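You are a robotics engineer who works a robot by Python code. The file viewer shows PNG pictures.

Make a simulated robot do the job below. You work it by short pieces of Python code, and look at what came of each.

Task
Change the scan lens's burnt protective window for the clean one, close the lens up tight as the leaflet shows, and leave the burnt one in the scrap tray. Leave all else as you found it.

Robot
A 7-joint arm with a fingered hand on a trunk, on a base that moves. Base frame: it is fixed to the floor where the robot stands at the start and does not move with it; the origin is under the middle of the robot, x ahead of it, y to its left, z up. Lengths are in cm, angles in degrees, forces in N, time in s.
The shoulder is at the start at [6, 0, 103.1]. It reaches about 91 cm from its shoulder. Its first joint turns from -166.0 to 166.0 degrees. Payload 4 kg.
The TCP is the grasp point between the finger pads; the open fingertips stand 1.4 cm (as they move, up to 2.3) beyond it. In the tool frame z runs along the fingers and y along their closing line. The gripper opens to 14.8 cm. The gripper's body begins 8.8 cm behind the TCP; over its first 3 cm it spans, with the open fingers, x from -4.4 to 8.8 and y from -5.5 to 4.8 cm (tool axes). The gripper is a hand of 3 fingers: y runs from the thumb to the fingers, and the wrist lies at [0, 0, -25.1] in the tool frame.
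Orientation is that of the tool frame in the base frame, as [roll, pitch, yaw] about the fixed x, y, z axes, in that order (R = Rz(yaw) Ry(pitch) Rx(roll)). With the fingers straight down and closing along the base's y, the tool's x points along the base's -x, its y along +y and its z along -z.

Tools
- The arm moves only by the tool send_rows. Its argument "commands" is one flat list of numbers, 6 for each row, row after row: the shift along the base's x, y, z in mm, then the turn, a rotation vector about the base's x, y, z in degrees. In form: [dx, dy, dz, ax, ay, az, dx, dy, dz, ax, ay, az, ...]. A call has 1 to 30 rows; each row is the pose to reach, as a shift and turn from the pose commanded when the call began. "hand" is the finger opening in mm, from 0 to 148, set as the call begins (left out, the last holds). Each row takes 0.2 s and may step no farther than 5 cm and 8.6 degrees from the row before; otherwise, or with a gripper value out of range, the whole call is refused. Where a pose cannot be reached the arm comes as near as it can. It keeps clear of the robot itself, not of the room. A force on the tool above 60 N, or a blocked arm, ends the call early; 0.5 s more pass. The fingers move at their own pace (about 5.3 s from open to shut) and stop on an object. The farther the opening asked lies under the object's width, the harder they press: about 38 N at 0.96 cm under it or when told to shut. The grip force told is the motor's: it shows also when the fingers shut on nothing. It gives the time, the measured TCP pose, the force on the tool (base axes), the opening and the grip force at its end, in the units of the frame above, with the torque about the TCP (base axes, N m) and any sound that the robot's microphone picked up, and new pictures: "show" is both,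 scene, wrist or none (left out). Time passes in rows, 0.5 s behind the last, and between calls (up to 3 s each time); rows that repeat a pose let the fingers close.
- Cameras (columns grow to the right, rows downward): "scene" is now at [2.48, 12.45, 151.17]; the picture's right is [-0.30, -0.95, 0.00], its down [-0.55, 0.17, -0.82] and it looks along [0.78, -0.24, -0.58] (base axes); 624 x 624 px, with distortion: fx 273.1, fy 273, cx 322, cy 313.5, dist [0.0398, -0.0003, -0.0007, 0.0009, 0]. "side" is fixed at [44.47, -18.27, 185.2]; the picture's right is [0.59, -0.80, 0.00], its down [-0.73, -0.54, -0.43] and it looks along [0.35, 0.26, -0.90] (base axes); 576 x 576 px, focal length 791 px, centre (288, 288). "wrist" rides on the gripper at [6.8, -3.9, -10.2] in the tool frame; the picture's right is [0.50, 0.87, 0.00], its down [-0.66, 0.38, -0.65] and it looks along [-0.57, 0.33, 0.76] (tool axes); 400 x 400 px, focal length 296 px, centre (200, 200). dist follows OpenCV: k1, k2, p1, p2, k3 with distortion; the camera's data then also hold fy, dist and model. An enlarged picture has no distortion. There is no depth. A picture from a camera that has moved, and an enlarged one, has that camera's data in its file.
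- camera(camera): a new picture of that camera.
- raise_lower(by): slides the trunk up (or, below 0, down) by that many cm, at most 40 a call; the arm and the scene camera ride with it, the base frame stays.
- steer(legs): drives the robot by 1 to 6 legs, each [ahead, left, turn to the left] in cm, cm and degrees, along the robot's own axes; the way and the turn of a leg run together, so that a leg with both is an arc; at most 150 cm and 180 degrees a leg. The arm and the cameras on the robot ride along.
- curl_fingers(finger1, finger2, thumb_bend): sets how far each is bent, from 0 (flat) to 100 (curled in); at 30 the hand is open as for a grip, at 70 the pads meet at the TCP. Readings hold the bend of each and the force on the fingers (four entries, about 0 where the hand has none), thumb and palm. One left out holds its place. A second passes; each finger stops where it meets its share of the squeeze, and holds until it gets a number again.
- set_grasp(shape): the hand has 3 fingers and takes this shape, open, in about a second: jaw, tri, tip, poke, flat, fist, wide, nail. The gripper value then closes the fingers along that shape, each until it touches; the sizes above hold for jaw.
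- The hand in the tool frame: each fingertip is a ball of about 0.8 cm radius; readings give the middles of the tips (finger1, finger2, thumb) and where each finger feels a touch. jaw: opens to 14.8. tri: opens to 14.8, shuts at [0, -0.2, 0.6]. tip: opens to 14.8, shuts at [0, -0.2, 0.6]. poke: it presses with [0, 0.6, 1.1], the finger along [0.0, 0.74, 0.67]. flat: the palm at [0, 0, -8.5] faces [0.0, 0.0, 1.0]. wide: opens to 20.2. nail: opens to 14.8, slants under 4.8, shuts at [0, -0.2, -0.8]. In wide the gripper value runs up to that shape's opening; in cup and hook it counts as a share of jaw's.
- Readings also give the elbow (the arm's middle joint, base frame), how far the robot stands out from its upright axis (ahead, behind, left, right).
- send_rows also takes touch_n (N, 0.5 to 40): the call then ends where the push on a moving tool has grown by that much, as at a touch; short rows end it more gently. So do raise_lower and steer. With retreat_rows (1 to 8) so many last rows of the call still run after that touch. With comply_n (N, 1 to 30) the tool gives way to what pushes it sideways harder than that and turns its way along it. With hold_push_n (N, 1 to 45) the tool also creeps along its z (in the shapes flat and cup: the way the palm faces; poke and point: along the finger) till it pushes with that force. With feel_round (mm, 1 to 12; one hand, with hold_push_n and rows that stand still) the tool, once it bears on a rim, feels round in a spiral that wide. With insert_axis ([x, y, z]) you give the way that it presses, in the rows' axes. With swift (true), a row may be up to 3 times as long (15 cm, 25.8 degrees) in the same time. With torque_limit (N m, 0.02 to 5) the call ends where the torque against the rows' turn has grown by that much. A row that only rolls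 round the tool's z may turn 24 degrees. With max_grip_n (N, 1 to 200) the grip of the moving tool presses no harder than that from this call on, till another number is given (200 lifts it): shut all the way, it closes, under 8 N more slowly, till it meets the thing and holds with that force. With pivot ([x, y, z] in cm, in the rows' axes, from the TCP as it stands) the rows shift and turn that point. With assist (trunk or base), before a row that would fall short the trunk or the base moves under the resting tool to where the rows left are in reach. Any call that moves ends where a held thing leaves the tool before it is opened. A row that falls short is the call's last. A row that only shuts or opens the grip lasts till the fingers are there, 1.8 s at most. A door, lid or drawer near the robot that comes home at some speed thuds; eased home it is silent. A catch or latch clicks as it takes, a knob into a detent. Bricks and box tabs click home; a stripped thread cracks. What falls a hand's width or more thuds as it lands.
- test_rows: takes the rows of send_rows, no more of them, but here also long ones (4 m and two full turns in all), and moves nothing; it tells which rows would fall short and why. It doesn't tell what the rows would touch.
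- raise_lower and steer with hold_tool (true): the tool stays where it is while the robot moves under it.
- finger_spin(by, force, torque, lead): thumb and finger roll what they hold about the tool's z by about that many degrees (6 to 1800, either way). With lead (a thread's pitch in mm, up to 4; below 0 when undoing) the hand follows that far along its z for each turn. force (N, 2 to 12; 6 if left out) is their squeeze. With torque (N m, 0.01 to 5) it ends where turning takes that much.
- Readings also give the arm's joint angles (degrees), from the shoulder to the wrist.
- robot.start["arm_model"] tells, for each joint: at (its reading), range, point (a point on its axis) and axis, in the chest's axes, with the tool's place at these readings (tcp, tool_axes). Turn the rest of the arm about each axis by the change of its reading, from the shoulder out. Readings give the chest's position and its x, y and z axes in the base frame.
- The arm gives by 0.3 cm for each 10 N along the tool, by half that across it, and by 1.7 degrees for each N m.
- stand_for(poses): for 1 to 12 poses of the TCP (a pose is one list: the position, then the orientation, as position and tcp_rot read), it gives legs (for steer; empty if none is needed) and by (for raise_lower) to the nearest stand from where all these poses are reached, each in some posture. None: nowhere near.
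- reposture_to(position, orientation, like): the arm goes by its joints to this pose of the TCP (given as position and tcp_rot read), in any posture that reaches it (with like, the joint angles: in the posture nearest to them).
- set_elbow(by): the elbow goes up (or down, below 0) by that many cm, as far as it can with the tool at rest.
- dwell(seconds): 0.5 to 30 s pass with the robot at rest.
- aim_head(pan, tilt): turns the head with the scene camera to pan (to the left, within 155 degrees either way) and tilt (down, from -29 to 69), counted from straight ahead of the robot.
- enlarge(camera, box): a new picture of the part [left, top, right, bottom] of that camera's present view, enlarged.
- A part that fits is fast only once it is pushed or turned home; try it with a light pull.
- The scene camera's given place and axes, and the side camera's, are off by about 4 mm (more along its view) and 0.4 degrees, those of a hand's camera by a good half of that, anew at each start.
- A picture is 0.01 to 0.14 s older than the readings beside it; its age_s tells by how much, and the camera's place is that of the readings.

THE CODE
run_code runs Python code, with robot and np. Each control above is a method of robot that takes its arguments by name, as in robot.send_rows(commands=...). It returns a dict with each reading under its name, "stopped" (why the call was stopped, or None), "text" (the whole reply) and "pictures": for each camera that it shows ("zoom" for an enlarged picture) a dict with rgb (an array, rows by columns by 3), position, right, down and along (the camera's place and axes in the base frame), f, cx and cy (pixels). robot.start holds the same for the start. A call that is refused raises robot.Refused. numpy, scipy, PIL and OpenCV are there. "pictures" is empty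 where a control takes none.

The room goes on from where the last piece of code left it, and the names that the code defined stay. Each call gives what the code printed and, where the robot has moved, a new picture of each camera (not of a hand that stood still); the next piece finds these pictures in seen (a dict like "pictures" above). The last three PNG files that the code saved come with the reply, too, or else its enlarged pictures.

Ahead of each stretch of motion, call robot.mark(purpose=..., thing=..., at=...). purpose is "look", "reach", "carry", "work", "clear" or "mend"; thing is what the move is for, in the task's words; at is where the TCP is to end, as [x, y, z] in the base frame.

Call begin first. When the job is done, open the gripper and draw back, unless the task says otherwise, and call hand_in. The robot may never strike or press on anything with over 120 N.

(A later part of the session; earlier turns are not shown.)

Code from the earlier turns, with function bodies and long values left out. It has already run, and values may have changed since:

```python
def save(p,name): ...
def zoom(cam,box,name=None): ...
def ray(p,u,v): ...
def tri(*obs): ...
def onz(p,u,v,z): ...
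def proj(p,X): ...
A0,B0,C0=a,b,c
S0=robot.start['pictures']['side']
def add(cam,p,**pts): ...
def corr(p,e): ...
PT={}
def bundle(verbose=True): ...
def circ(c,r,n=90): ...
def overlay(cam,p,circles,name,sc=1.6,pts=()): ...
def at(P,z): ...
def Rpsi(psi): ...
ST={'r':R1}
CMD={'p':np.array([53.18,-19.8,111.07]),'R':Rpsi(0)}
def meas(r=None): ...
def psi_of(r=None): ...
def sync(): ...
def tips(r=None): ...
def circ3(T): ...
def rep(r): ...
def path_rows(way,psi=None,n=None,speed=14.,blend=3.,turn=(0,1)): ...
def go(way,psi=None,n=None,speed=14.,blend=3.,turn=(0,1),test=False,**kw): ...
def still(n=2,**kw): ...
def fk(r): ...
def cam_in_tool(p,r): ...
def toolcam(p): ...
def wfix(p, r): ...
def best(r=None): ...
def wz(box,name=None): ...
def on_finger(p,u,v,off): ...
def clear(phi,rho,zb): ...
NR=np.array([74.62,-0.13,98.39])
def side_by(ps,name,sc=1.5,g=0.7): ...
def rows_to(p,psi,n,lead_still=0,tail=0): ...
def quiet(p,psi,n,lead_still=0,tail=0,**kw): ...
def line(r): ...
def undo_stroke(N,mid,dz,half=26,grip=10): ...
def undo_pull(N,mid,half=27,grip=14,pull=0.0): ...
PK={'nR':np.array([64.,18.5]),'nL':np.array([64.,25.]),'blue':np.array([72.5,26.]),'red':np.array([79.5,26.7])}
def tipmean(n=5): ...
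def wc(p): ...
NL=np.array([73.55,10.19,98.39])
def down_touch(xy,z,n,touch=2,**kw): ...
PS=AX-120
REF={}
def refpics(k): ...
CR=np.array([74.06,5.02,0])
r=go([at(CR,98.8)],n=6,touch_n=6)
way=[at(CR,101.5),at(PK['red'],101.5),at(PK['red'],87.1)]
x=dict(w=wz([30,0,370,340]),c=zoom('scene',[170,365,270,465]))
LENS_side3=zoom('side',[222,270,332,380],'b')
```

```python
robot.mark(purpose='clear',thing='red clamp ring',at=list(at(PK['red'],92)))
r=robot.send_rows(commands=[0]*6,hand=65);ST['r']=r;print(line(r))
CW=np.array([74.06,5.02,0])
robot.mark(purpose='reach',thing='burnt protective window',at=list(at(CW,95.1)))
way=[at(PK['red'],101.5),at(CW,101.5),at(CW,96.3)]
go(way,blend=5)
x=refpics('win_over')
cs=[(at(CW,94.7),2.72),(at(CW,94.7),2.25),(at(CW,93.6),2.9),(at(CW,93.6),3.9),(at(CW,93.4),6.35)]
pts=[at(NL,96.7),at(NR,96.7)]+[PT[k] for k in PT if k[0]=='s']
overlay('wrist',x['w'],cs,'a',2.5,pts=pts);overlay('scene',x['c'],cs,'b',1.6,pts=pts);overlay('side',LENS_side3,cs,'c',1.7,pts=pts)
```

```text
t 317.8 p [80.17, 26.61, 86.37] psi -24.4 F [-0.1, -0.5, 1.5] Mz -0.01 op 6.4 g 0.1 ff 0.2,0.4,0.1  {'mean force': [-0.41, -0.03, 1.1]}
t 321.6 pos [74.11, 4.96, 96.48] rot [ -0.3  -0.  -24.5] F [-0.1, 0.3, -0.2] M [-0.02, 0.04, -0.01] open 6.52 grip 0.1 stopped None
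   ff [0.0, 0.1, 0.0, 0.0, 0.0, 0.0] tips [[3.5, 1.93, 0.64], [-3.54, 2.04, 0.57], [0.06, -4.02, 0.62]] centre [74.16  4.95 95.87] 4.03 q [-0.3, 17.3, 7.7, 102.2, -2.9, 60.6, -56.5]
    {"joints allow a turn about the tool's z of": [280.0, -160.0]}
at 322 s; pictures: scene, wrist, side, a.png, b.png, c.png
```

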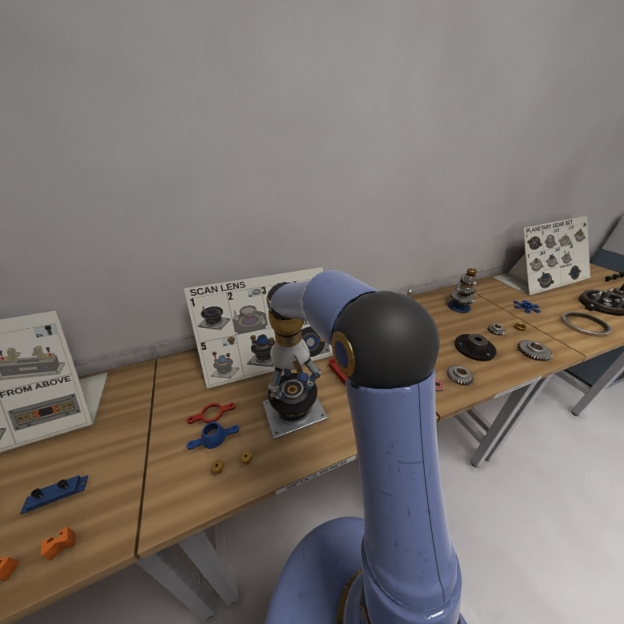

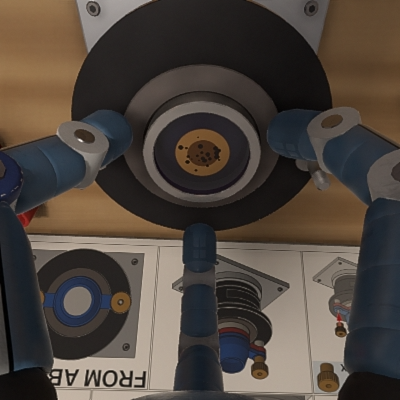

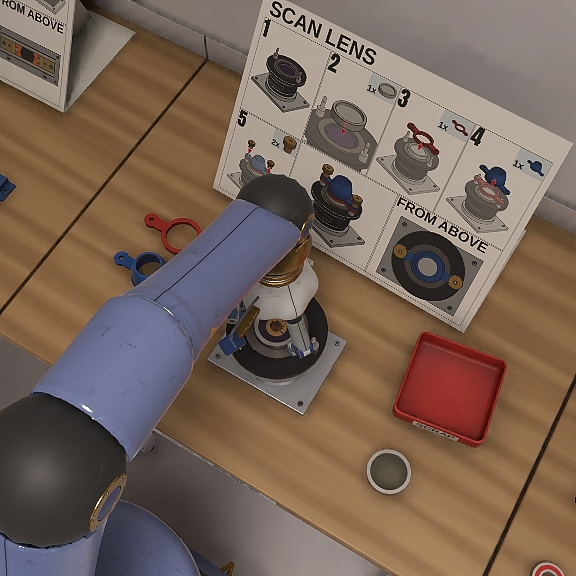

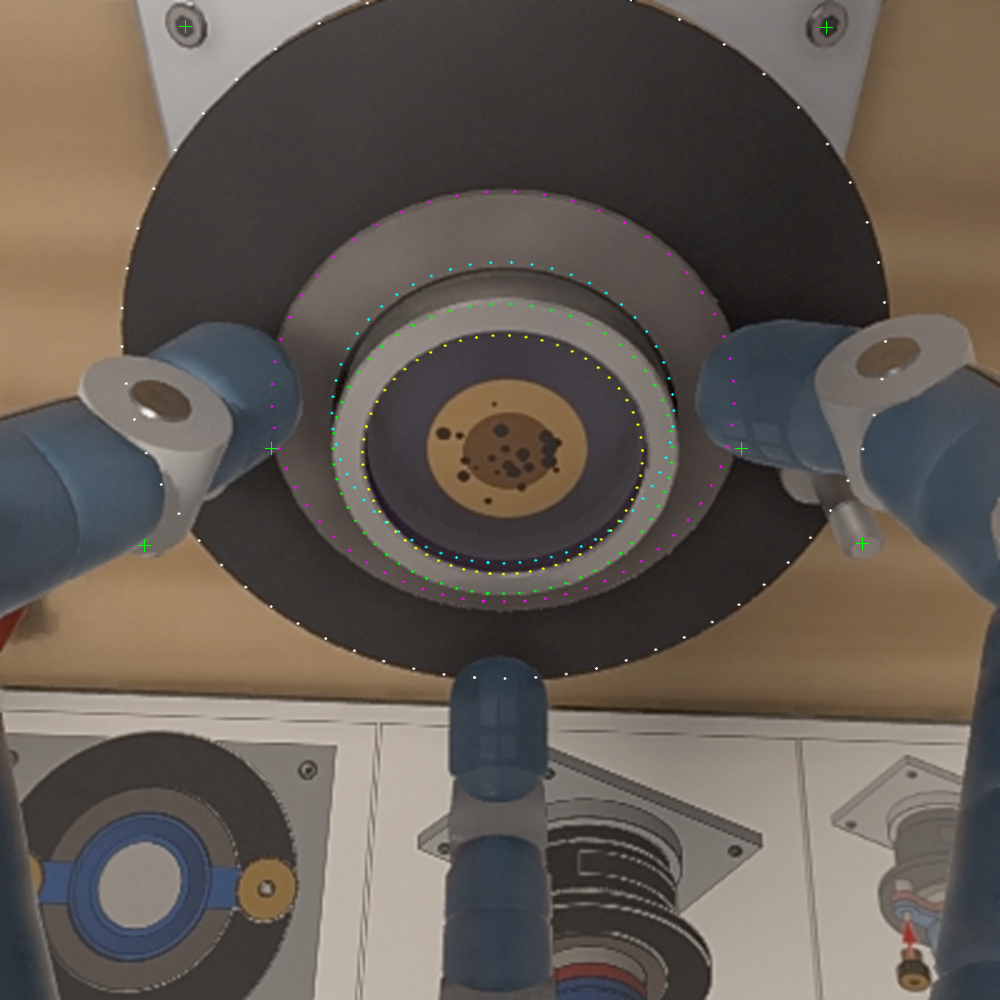

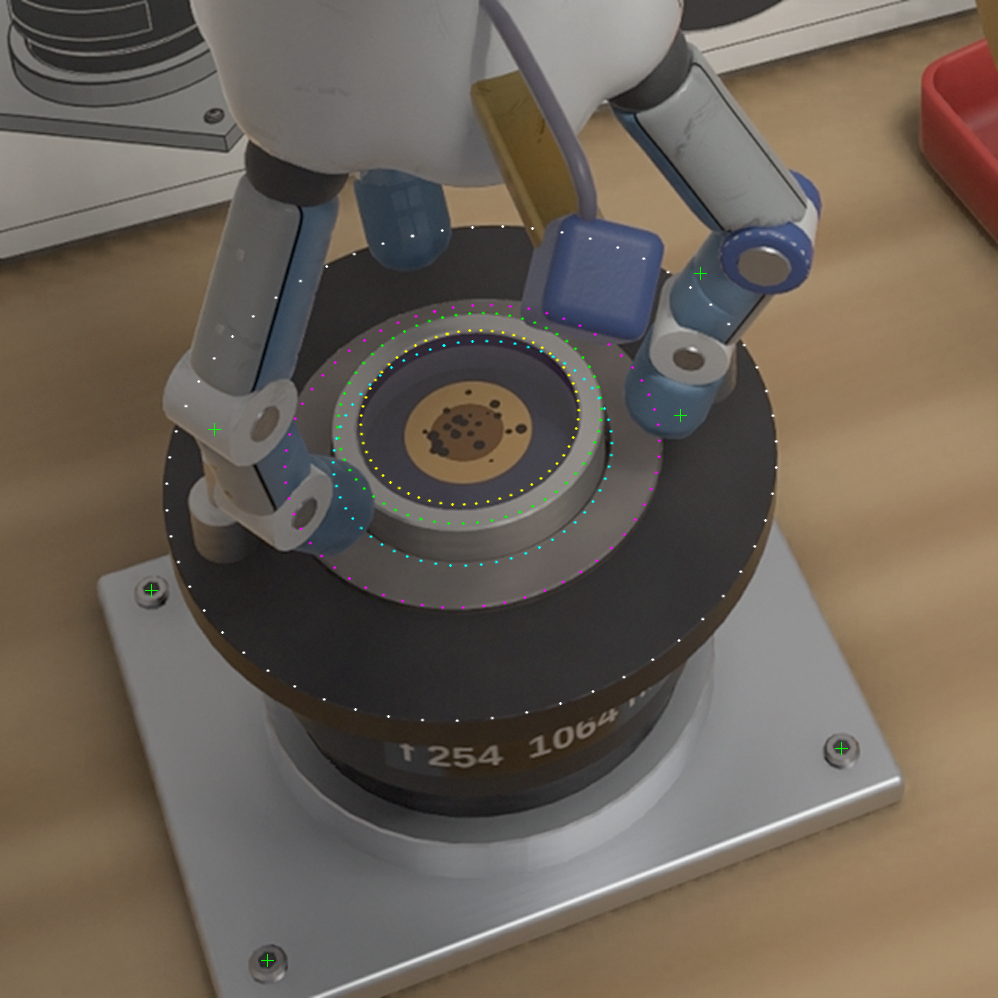

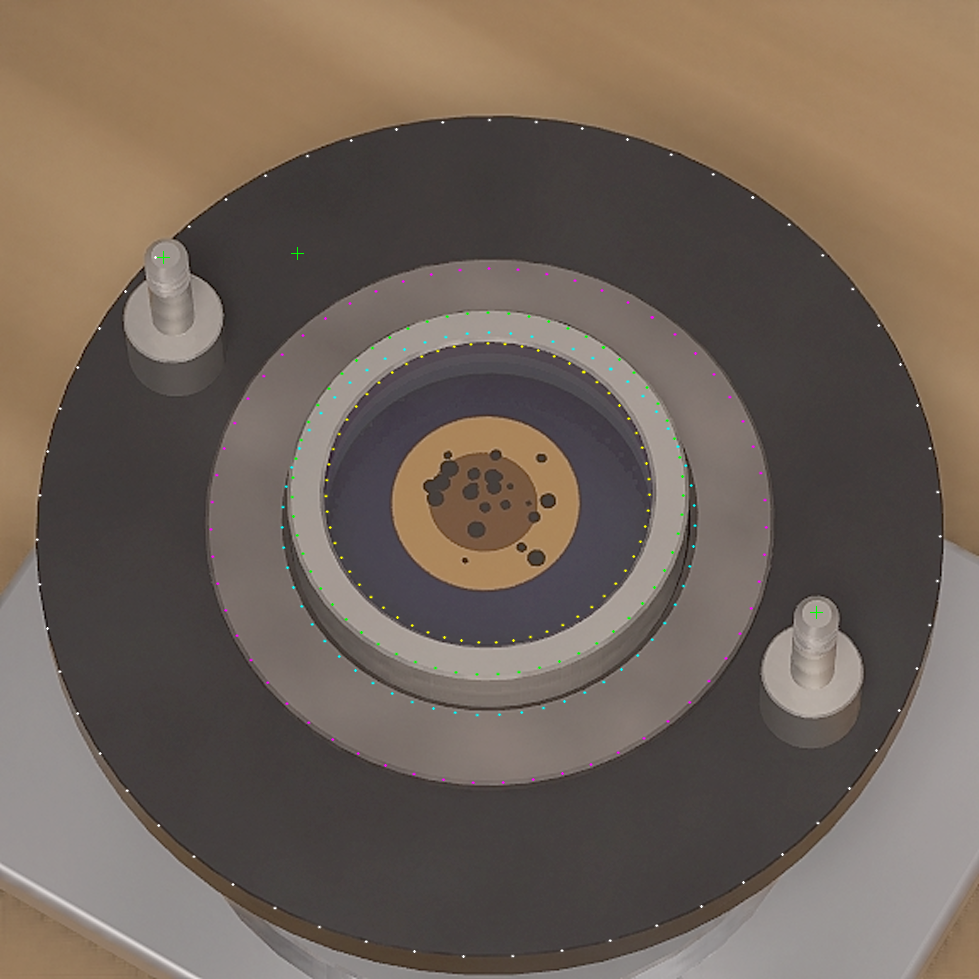

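```python
down_touch(CW,95.13,4,touch=3)
r=robot.send_rows(commands=[0]*12,hand=43,max_grip_n=10);rep(r)
x0=refpics('win')
TRAY=np.array([83.1,-16.3])
robot.mark(purpose='carry',thing='burnt protective window, to the scrap tray',at=list(at(TRAY,86.8)))
if 4.8<r['opening']<5.8:
    r=go([at(CW,97.5)],n=4,touch_n=6)
x=refpics('win_up');side_by([x0['w'],x['w'],x['c']],'a',1.5)
cb,cc=corr(B0,'side'),corr(C0,'scene')
T=np.array([tri((cb,236,39),(cc,358,215))[0],tri((cb,497,133),(cc,481,176))[0],tri((cb,424,391),(cc,566,248))[0],tri((cb,146,285),(cc,437,302))[0]]);print(T,T.mean(0))
cs_=corr(S0,'side');print('leaflet',onz(cs_,464,331,85.04),onz(cs_,214,189,85.04))
```

```text
t 322.8 pos [74.19, 5.01, 95.06] rot [ -0.3  -0.  -24.5] F [0.0, -0.6, 0.8] M [0.0, 0.0, -0.03] open 6.52 grip 0.0 stopped None
   ff [0.1, 0.1, 0.0, 0.0, 0.0, 0.0] tips [[3.5, 1.93, 0.64], [-3.54, 2.04, 0.57], [0.06, -4.02, 0.62]] centre [74.24  5.   94.45] 4.03 q [-0.4, 18.3, 7.6, 103.3, -3.1, 58.6, -56.3]
    {"joints allow a turn about the tool's z of": [280.0, -160.0]}
t 324.0 pos [74.19, 5.02, 95.08] rot [ -0.3  -0.  -24.5] F [-0.2, 1.3, -0.1] M [0.01, -0.04, 0.03] open 5.23 grip 9.5 stopped None
   ff [8.2, 6.9, 0.0, 0.0, 7.3, 0.0] tips [[2.88, 1.73, 0.53], [-2.95, 1.66, 0.5], [-0.01, -3.18, 0.61]] centre [74.26  5.13 94.53] 3.31 q [-0.4, 18.2, 7.7, 103.3, -3.1, 58.6, -56.3]
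    {'mean force': [-0.33, 0.11, 0.29], 'touch': [[2.45, 1.44, 0.56], [-2.41, 1.38, 0.56], [-0.05, -2.82, 0.76]], "joints allow a turn about the tool's z of": [280.0, -160.0]}
t 325.4 pos [74.26, 4.96, 97.59] rot [ -0.2  -0.2 -24.5] F [-0.2, 0.1, -0.4] M [0.03, -0.02, 0.01] open 5.3 grip 10.5 stopped None
   ff [8.5, 6.9, 0.1, 0.0, 7.6, 0.1] tips [[2.9, 1.6, 0.48], [-2.95, 1.66, 0.5], [-0.01, -3.18, 0.61]] centre [74.35  5.04 97.06] 3.29 q [-0.3, 16.7, 7.8, 101.1, -2.8, 62.3, -56.5]
    {'touch': [[2.5, 1.35, 0.5], [-2.42, 1.45, 0.62], [-0.05, -2.88, 0.65]], "joints allow a turn about the tool's z of": [240.0, -120.0]}
[[ 86.95  -9.5   88.15]
 [ 89.96 -20.32  87.61]
 [ 78.93 -23.23  87.8 ]
 [ 76.1  -12.24  87.57]] [ 82.98 -16.32  87.78]
leaflet [ 91.69 -13.6   85.04] [89.25 28.12 85.04]
at 325 s; pictures: scene, wrist, side, a.png
```

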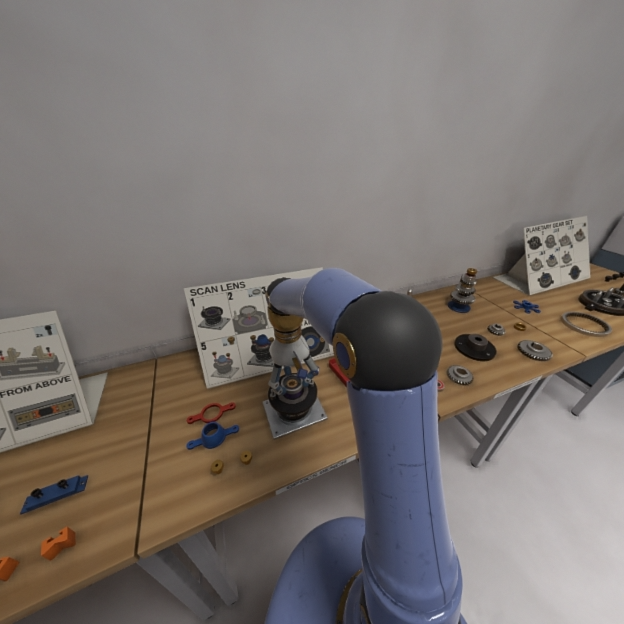

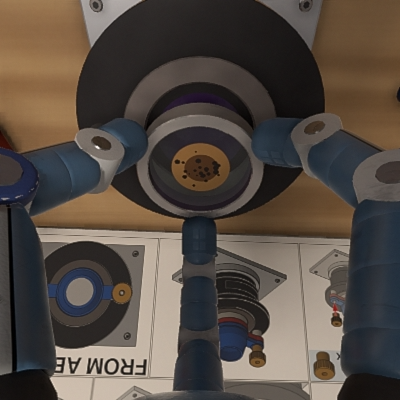

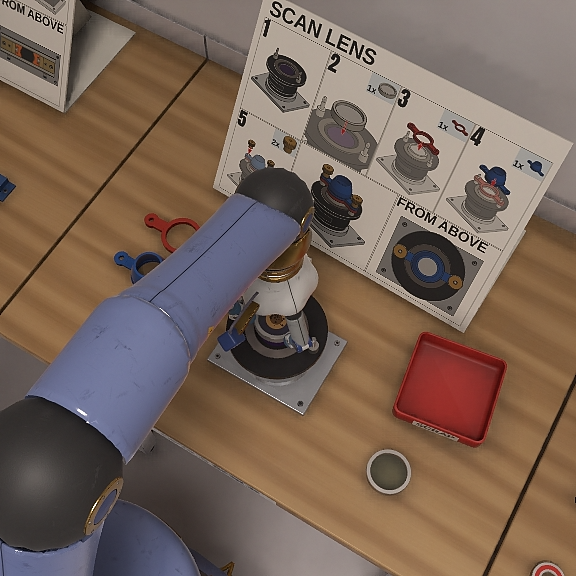

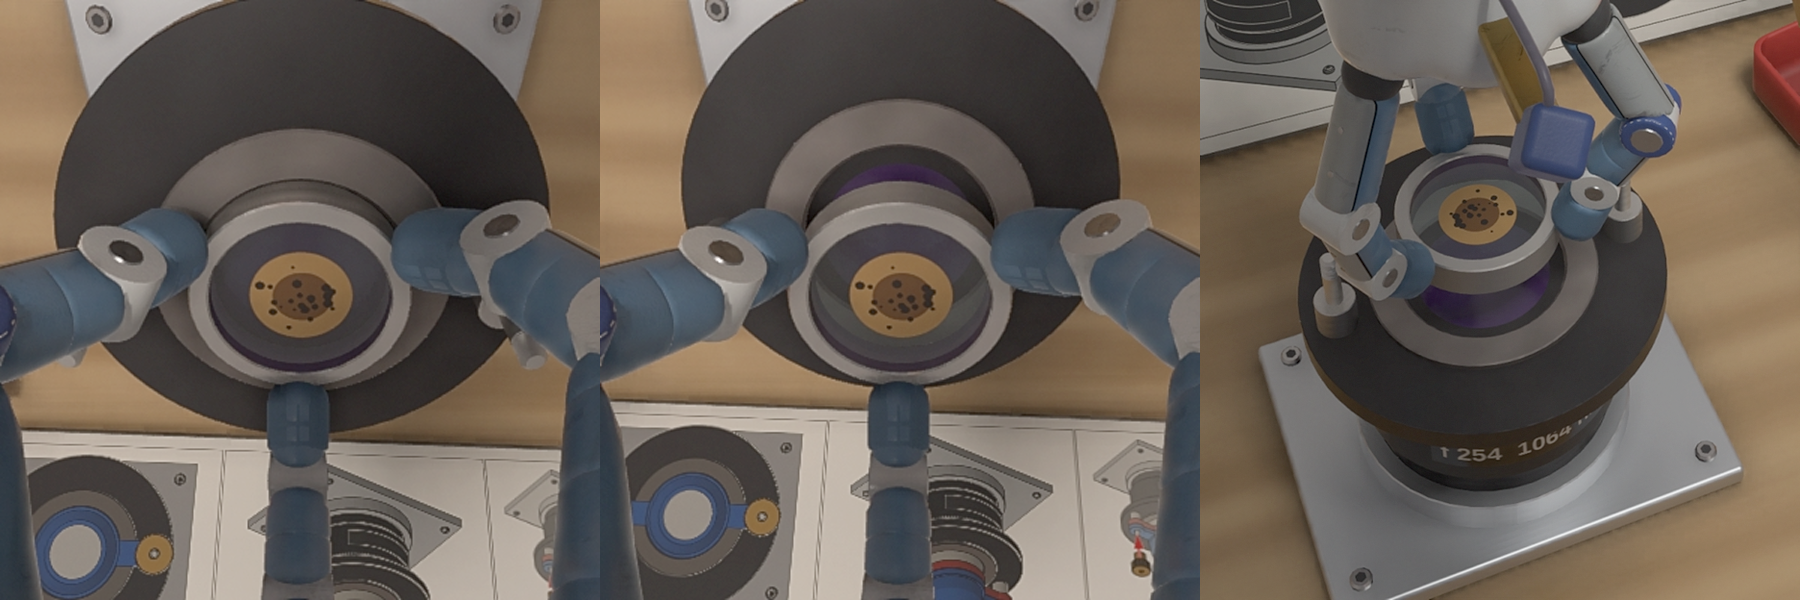

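```python
zr=87.7
edges={'back':[(262,49),(478,125)],'right':[(494,160),(432,366)],'front':[(405,385),(165,297)],'left':[(152,270),(224,58)]}
ctr=np.array([82.98,-16.32])
for k,e in edges.items():
    P=np.array([onz(cb,u,v,zr)[:2] for u,v in e]);d=P[1]-P[0];n=np.array([d[1],-d[0]])/np.linalg.norm(d);h=(P[0]-ctr)@n
    if h<0:n,h=-n,-h
    print(k,np.degrees(np.arctan2(n[1],n[0])).round(1),h.round(2))
TRAY=np.array([82.5,-17.2])
robot.mark(purpose='carry',thing='burnt protective window, to the scrap tray',at=list(at(TRAY,86.9)))
way=[at(CW,101.5),at(TRAY,101.5),at(TRAY,90.0)]
go(way,psi=-29.5,blend=6,test=True)
go(way,psi=-29.5,blend=6)
x=dict(w=wz([0,0,400,400]),c=zoom('scene',[320,320,400,400]),s=zoom('side',[380,315,520,455]));side_by([x['w'],x['c'],x['s']],'a',1.5)
SEAT_side=zoom('side',[222,270,332,380]);SEAT_scene=zoom('scene',[255,355,335,435]);side_by([SEAT_side,SEAT_scene],'b',1.5)
```

```text
back 15.1 5.74
right -75.6 5.77
front -164.7 5.8
left 105.2 5.71
every row is in reach
fingertips at the last pose, as now bent (base frame): [[80.8, -14.4, 89.5], [85.8, -17.2, 89.5], [80.9, -20.1, 89.4]]
t 328.8 pos [82.43, -17.28, 89.86] rot [ -0.2  -0.1 -29.4] F [0.2, 0.9, -0.7] M [-0.01, 0.0, 0.0] open 5.18 grip 10.3 stopped None
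   ff [8.2, 6.5, 0.1, 0.1, 8.1, 0.1] tips [[3.01, 1.58, 0.56], [-2.79, 1.61, 0.59], [-0.01, -3.18, 0.61]] centre [ 82.38 -17.16  89.27] 3.27 q [19.0, 38.9, 1.0, 79.3, -1.1, 61.7, -78.4]
    {'touch': [[2.45, 1.28, 0.56], [-2.24, 1.39, 0.68], [0.03, -2.78, 0.69]], "joints allow a turn about the tool's z of": [280.0, -120.0]}
at 329 s; pictures: scene, wrist, side, a.png, b.png
```

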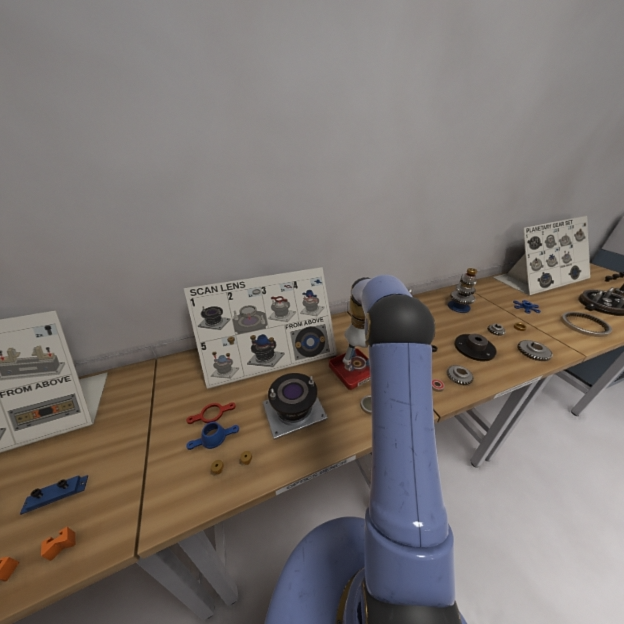

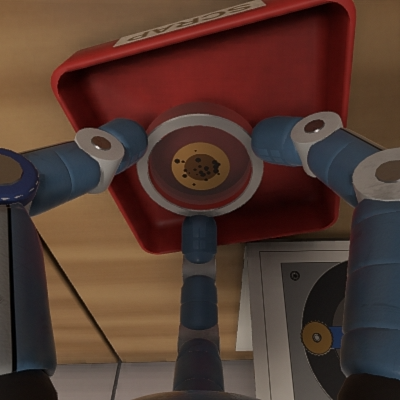

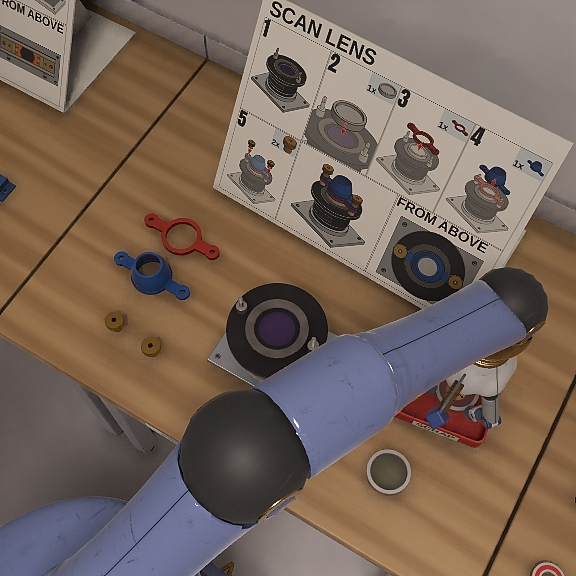

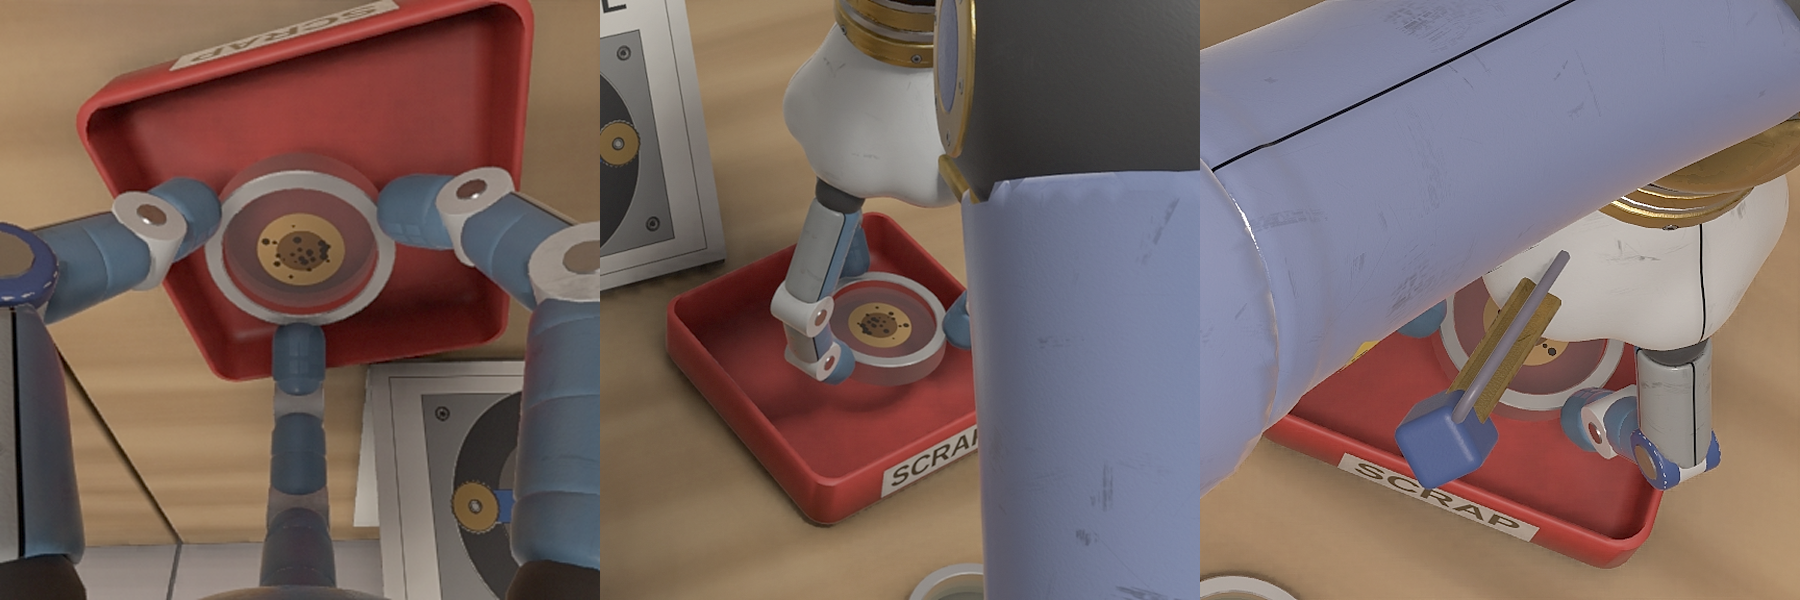

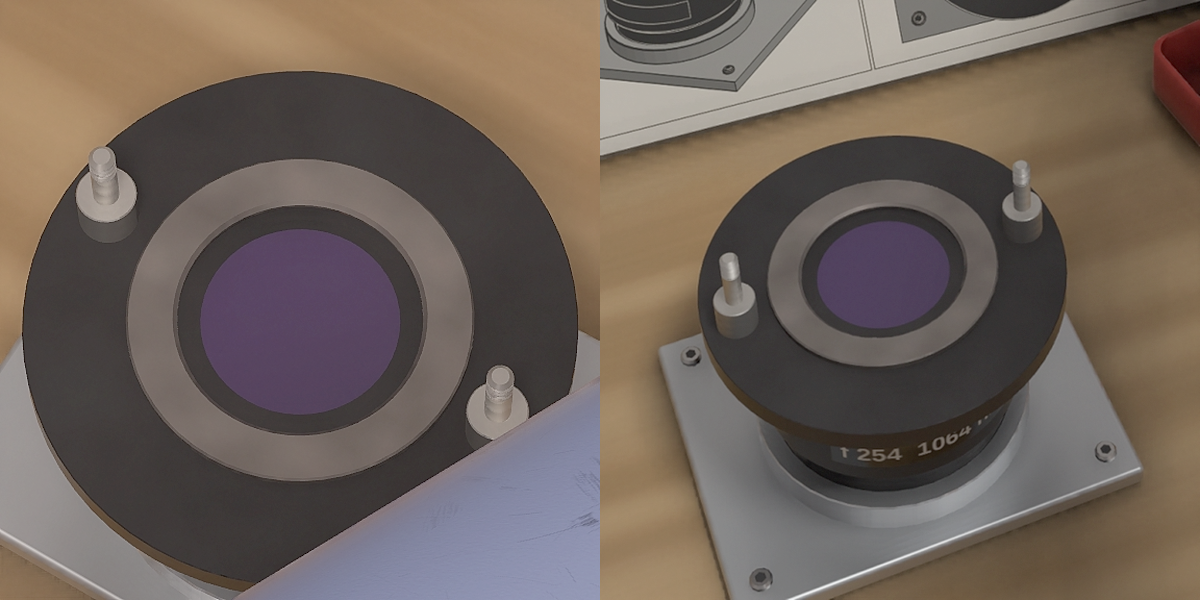

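```python
down_touch(TRAY,86.5,12)
x=dict(w=wz([0,0,400,400]),c=zoom('scene',[320,325,400,405]),s=zoom('side',[380,315,520,455]));side_by([x['w'],x['c'],x['s']],'a',1.5)
PARTS_side=zoom('side',[90,205,250,365],'b');PARTS_scene=zoom('scene',[175,390,265,480],'c')
print(PT['win'])
```

```text
t 331.5 pos [82.47, -17.27, 87.18] rot [ -0.6  -0.2 -29.4] F [0.0, -1.6, 1.2] M [-0.05, -0.02, 0.0] open 5.24 grip 10.2 stopped stopped in row 11: the force on the tool changed by as much as was asked; the commanded pose now lies on the row's line, as far along as the tool got
   ff [8.0, 7.5, 0.0, 0.0, 8.6, 0.0] tips [[2.95, 1.6, 0.54], [-2.84, 1.63, 0.49], [-0.01, -3.18, 0.61]] centre [ 82.47 -17.17  86.63] 3.27 q [19.0, 40.9, 1.0, 80.8, -1.2, 58.2, -78.2]
    {'touch': [[2.45, 1.31, 0.61], [-2.32, 1.39, 0.59], [-0.1, -2.78, 0.58]], "joints allow a turn about the tool's z of": [280.0, -130.0], 'stopped in row 11': "the force on the tool changed by as much as was asked; the commanded pose now lies on the row's line, as far along as the tool got"}
   cmd [ 82.5  -17.2   87.17]
[ 69.3  -15.86  86.2 ]
at 332 s; pictures: scene, wrist, side, a.png, b.png, c.png
```

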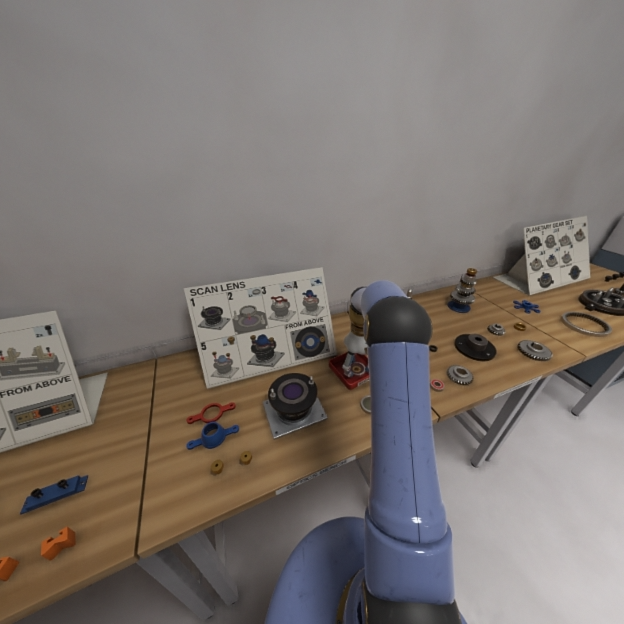

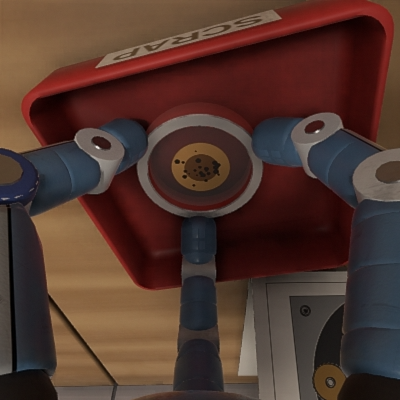

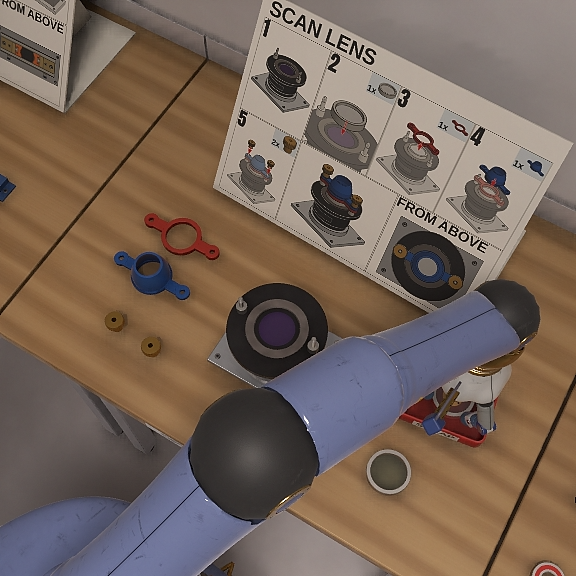

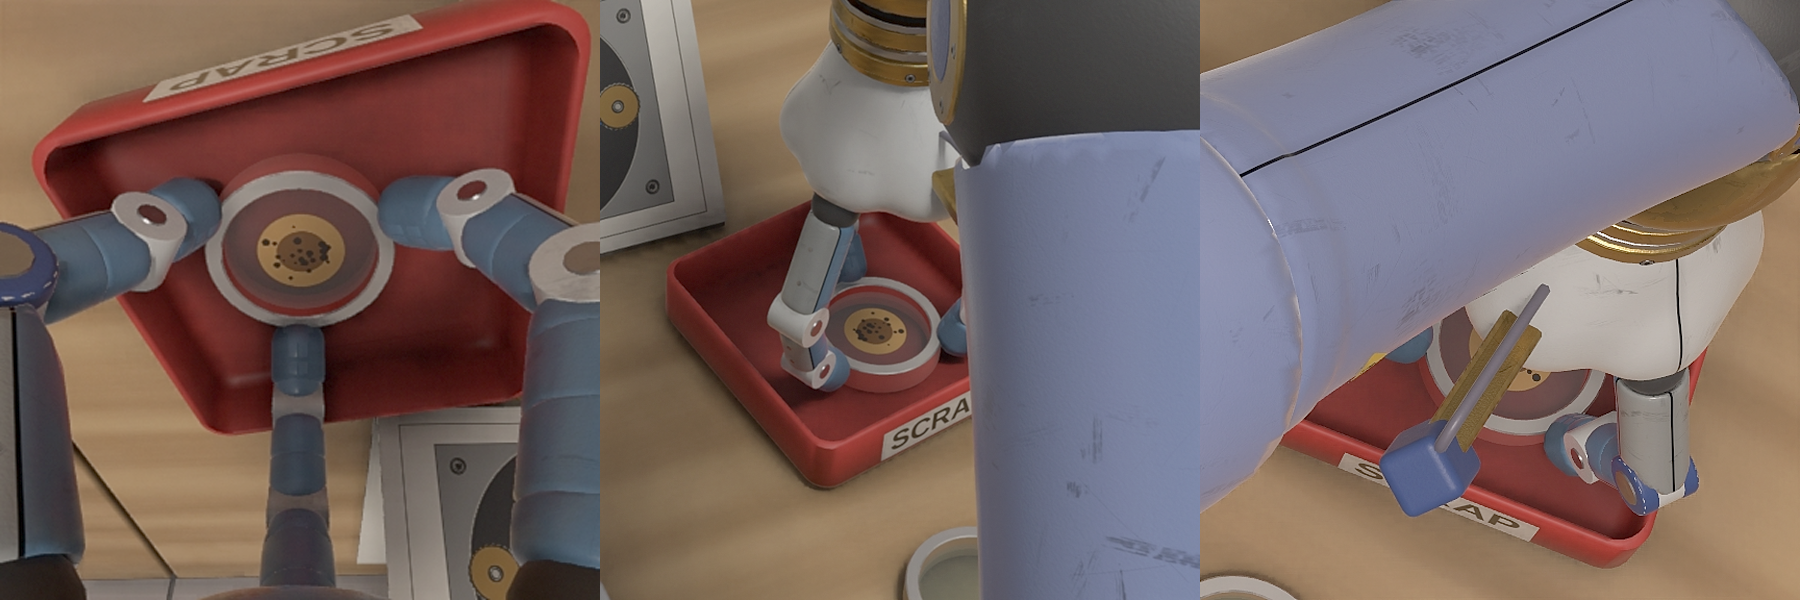

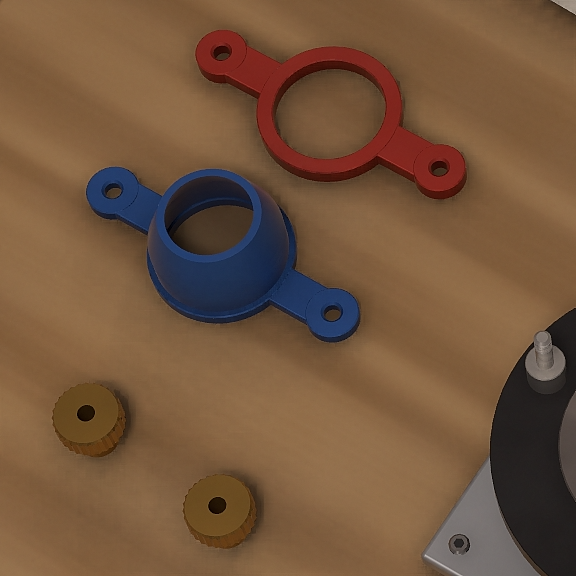

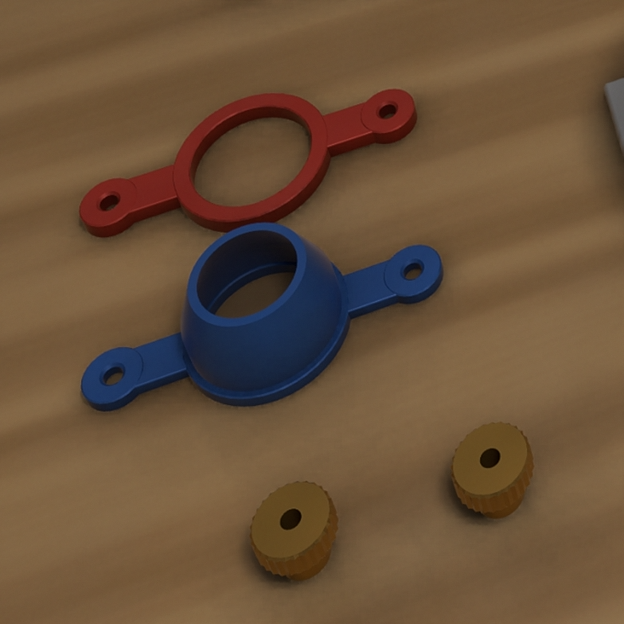

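```python
robot.mark(purpose='clear',thing='burnt protective window',at=list(at(TRAY,92)))
r=robot.send_rows(commands=[0]*6,hand=61);ST['r']=r;print(line(r))
WP=np.array([69.28,-15.86,0])
robot.mark(purpose='reach',thing='clean protective window',at=list(at(WP,86.7)))
way=[at(TRAY,94),at(WP,94),at(WP,88.2)]
go(way,psi=-45,blend=3,turn=(0.25,0.9))
W9=wz([30,0,370,340])
overlay('wrist',W9,[(at(WP,86.25),2.78),(at(WP,86.25),2.28),(at(WP,85.05),2.78)],'a',2.5)
zoom('side',[380,315,520,455],'b');print(W9['tcp'])
```

```text
t 332.9 p [82.47, -17.26, 87.14] psi -29.4 F [0.0, -0.5, 0.3] Mz 0.0 op 6.03 g 0.1 ff 0.0,0.0,0.0  {'mean force': [0.33, -0.02, 0.56]}
t 335.5 pos [69.47, -15.96, 88.17] rot [  0.1  -0.1 -45.1] F [0.1, 0.2, -0.2] M [-0.06, -0.02, 0.02] open 6.06 grip 0.1 stopped None
   ff [0.1, 0.0, 0.1, 0.0, 0.1, 0.0] tips [[3.33, 1.93, 0.66], [-3.27, 1.91, 0.57], [0.02, -3.83, 0.62]] centre [ 69.44 -15.94  87.55] 3.82 q [21.1, 21.6, -1.9, 112.4, 1.1, 45.9, -68.5]
    {"joints allow a turn about the tool's z of": [290.0, -160.0]}
[ 69.42 -15.97  88.17]
at 335 s; pictures: scene, wrist, side, a.png, b.png
```

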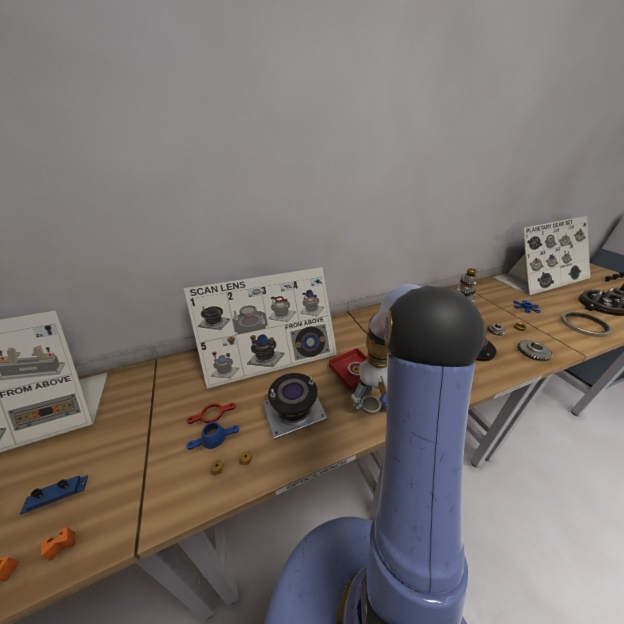

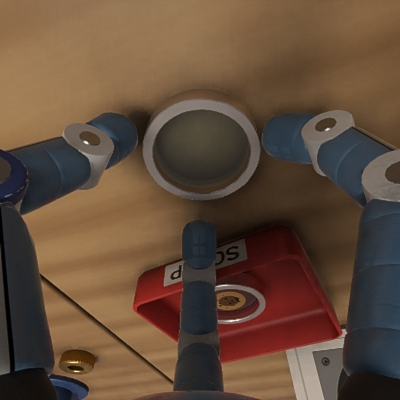

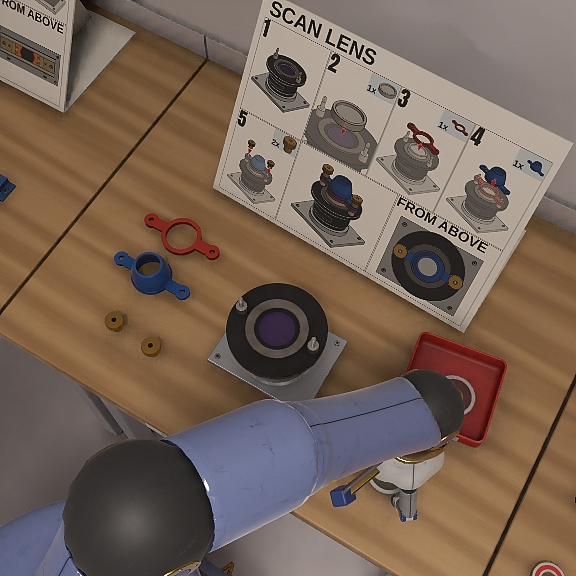

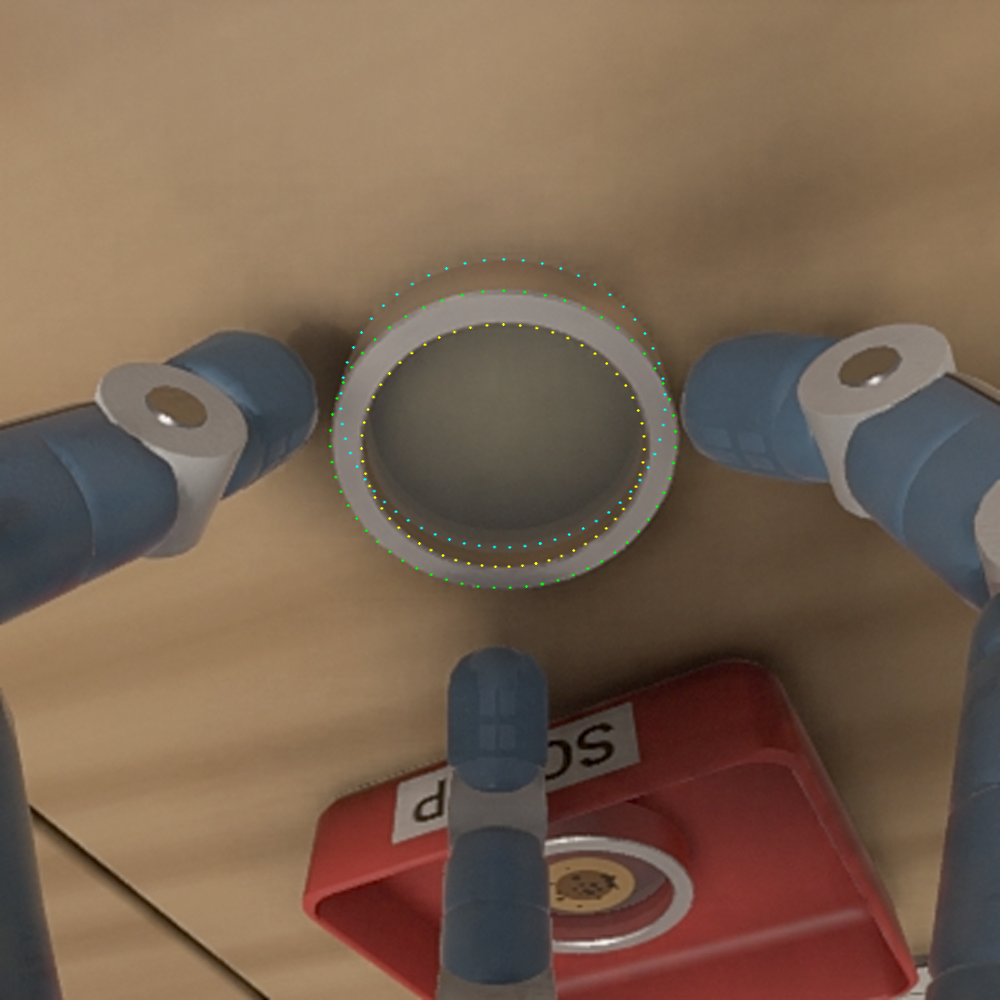

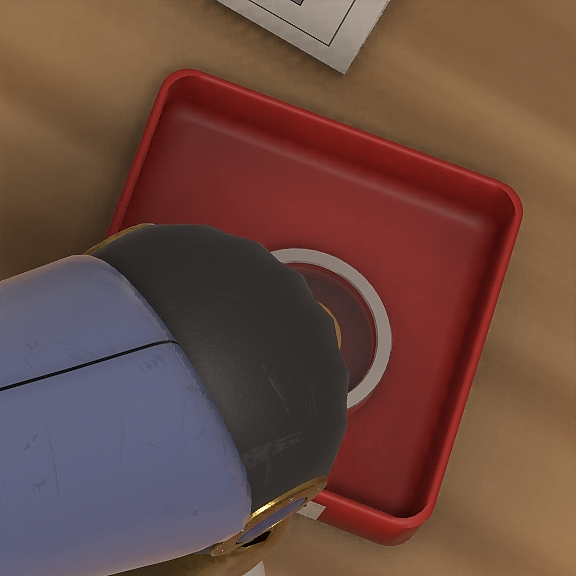

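```python
go([at(WP,86.75)],n=3,hand=65)
r=robot.send_rows(commands=[0]*12,hand=43,max_grip_n=10);rep(r)
Wg=wz([30,0,370,340]);side_by([REF['win']['w'],Wg],'a',2)
```

```text
t 336.4 pos [69.35, -16.04, 86.75] rot [  0.1  -0.1 -45.2] F [0.3, 0.5, 0.7] M [0.01, -0.01, -0.02] open 6.51 grip 0.0 stopped None
   ff [0.0, 0.0, 0.1, 0.0, 0.0, 0.0] tips [[3.41, 2.02, 0.6], [-3.46, 1.99, 0.55], [0.07, -3.97, 0.56]] centre [ 69.37 -16.05  86.18] 3.98 q [21.2, 22.9, -1.8, 113.5, 1.1, 43.5, -68.5]
    {"joints allow a turn about the tool's z of": [290.0, -160.0]}
t 337.6 pos [69.34, -16.04, 86.75] rot [  0.1  -0.1 -45.2] F [1.4, 0.5, 1.0] M [0.02, -0.01, -0.01] open 5.26 grip 10.1 stopped None
   ff [8.2, 8.0, 0.0, 0.1, 8.4, 0.0] tips [[2.95, 1.53, 0.44], [-2.97, 1.58, 0.52], [-0.04, -3.31, 0.55]] centre [ 69.37 -16.04  86.25] 3.33 q [21.2, 22.9, -1.8, 113.5, 1.1, 43.5, -68.5]
    {'mean force': [0.02, -0.17, 0.02], 'touch': [[2.47, 1.3, 0.47], [-2.37, 1.33, 0.43], [0.06, -2.81, 0.51]], "joints allow a turn about the tool's z of": [290.0, -160.0]}
at 338 s; pictures: scene, wrist, side, a.png
```

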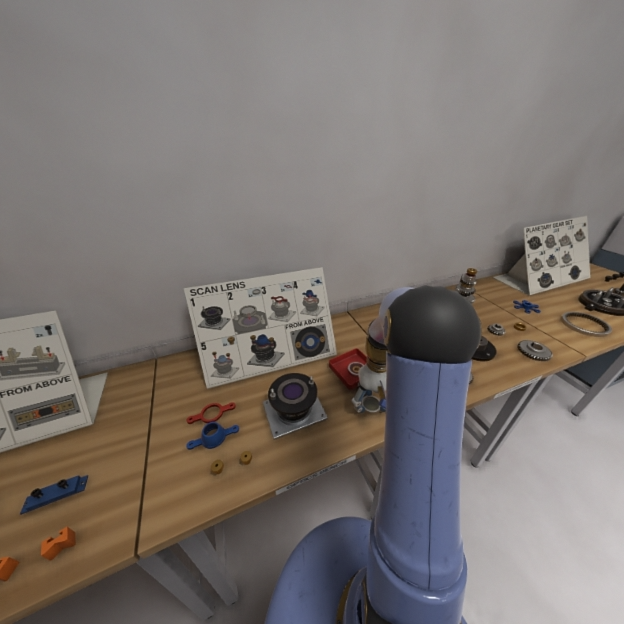

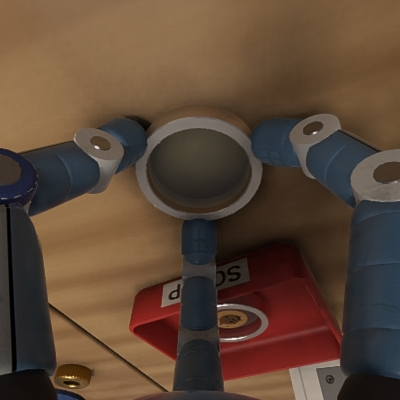

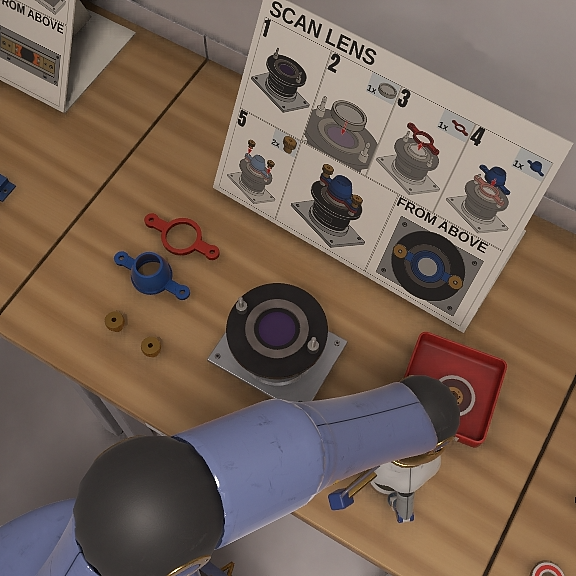

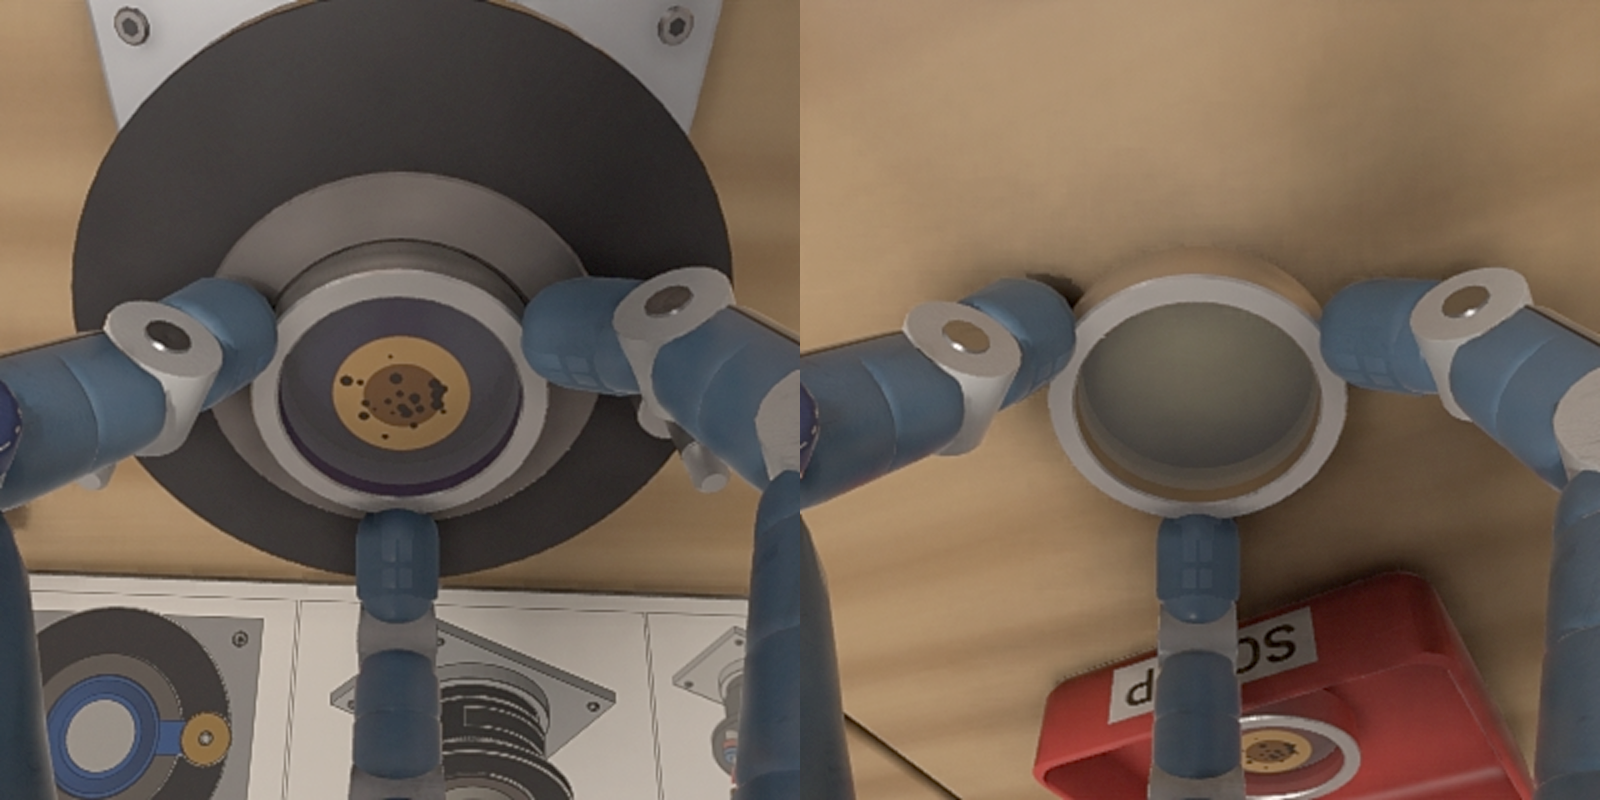

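```python
CW2=CW+[-0.08,0.05,0]
robot.mark(purpose='carry',thing='clean protective window, into the scan lens',at=list(at(CW2,95.15)))
way=[at(WP,102),at(CW2,102),at(CW2,95.9)]
go(way,psi=PS,blend=5,turn=(0.15,0.8))
x=refpics('clean_over');print(x['w']['tcp'])
P=x['w']['tcp']+[0.08,-0.05,0];zt=P[2]-0.48
cs=[(at(P,zt),2.78),(at(P,zt),2.28),(at(P,zt-1.2),2.78),(at(CW,93.7),3.95)]
overlay('wrist',x['w'],cs,'a',2.5,pts=pts);overlay('scene',x['c'],cs,'b',1.6,pts=pts);overlay('side',x['s'],cs,'c',1.7,pts=pts)
```

```text
t 341.4 pos [73.89, 5.05, 95.93] rot [ -0.   -0.2 -24.7] F [-0.4, 0.3, -0.1] M [0.01, 0.04, -0.02] open 5.26 grip 10.0 stopped None
   ff [8.2, 8.1, 0.1, 0.0, 8.4, 0.0] tips [[2.95, 1.53, 0.44], [-2.97, 1.58, 0.52], [-0.04, -3.31, 0.55]] centre [73.92  5.06 95.43] 3.33 q [2.4, 17.5, 10.9, 103.1, -4.0, 59.6, -55.2]
    {'touch': [[2.47, 1.28, 0.53], [-2.41, 1.24, 0.52], [-0.08, -2.79, 0.55]], "joints allow a turn about the tool's z of": [240.0, -160.0]}
[73.96  5.03 95.94]
at 341 s; pictures: scene, wrist, side, a.png, b.png, c.png
```

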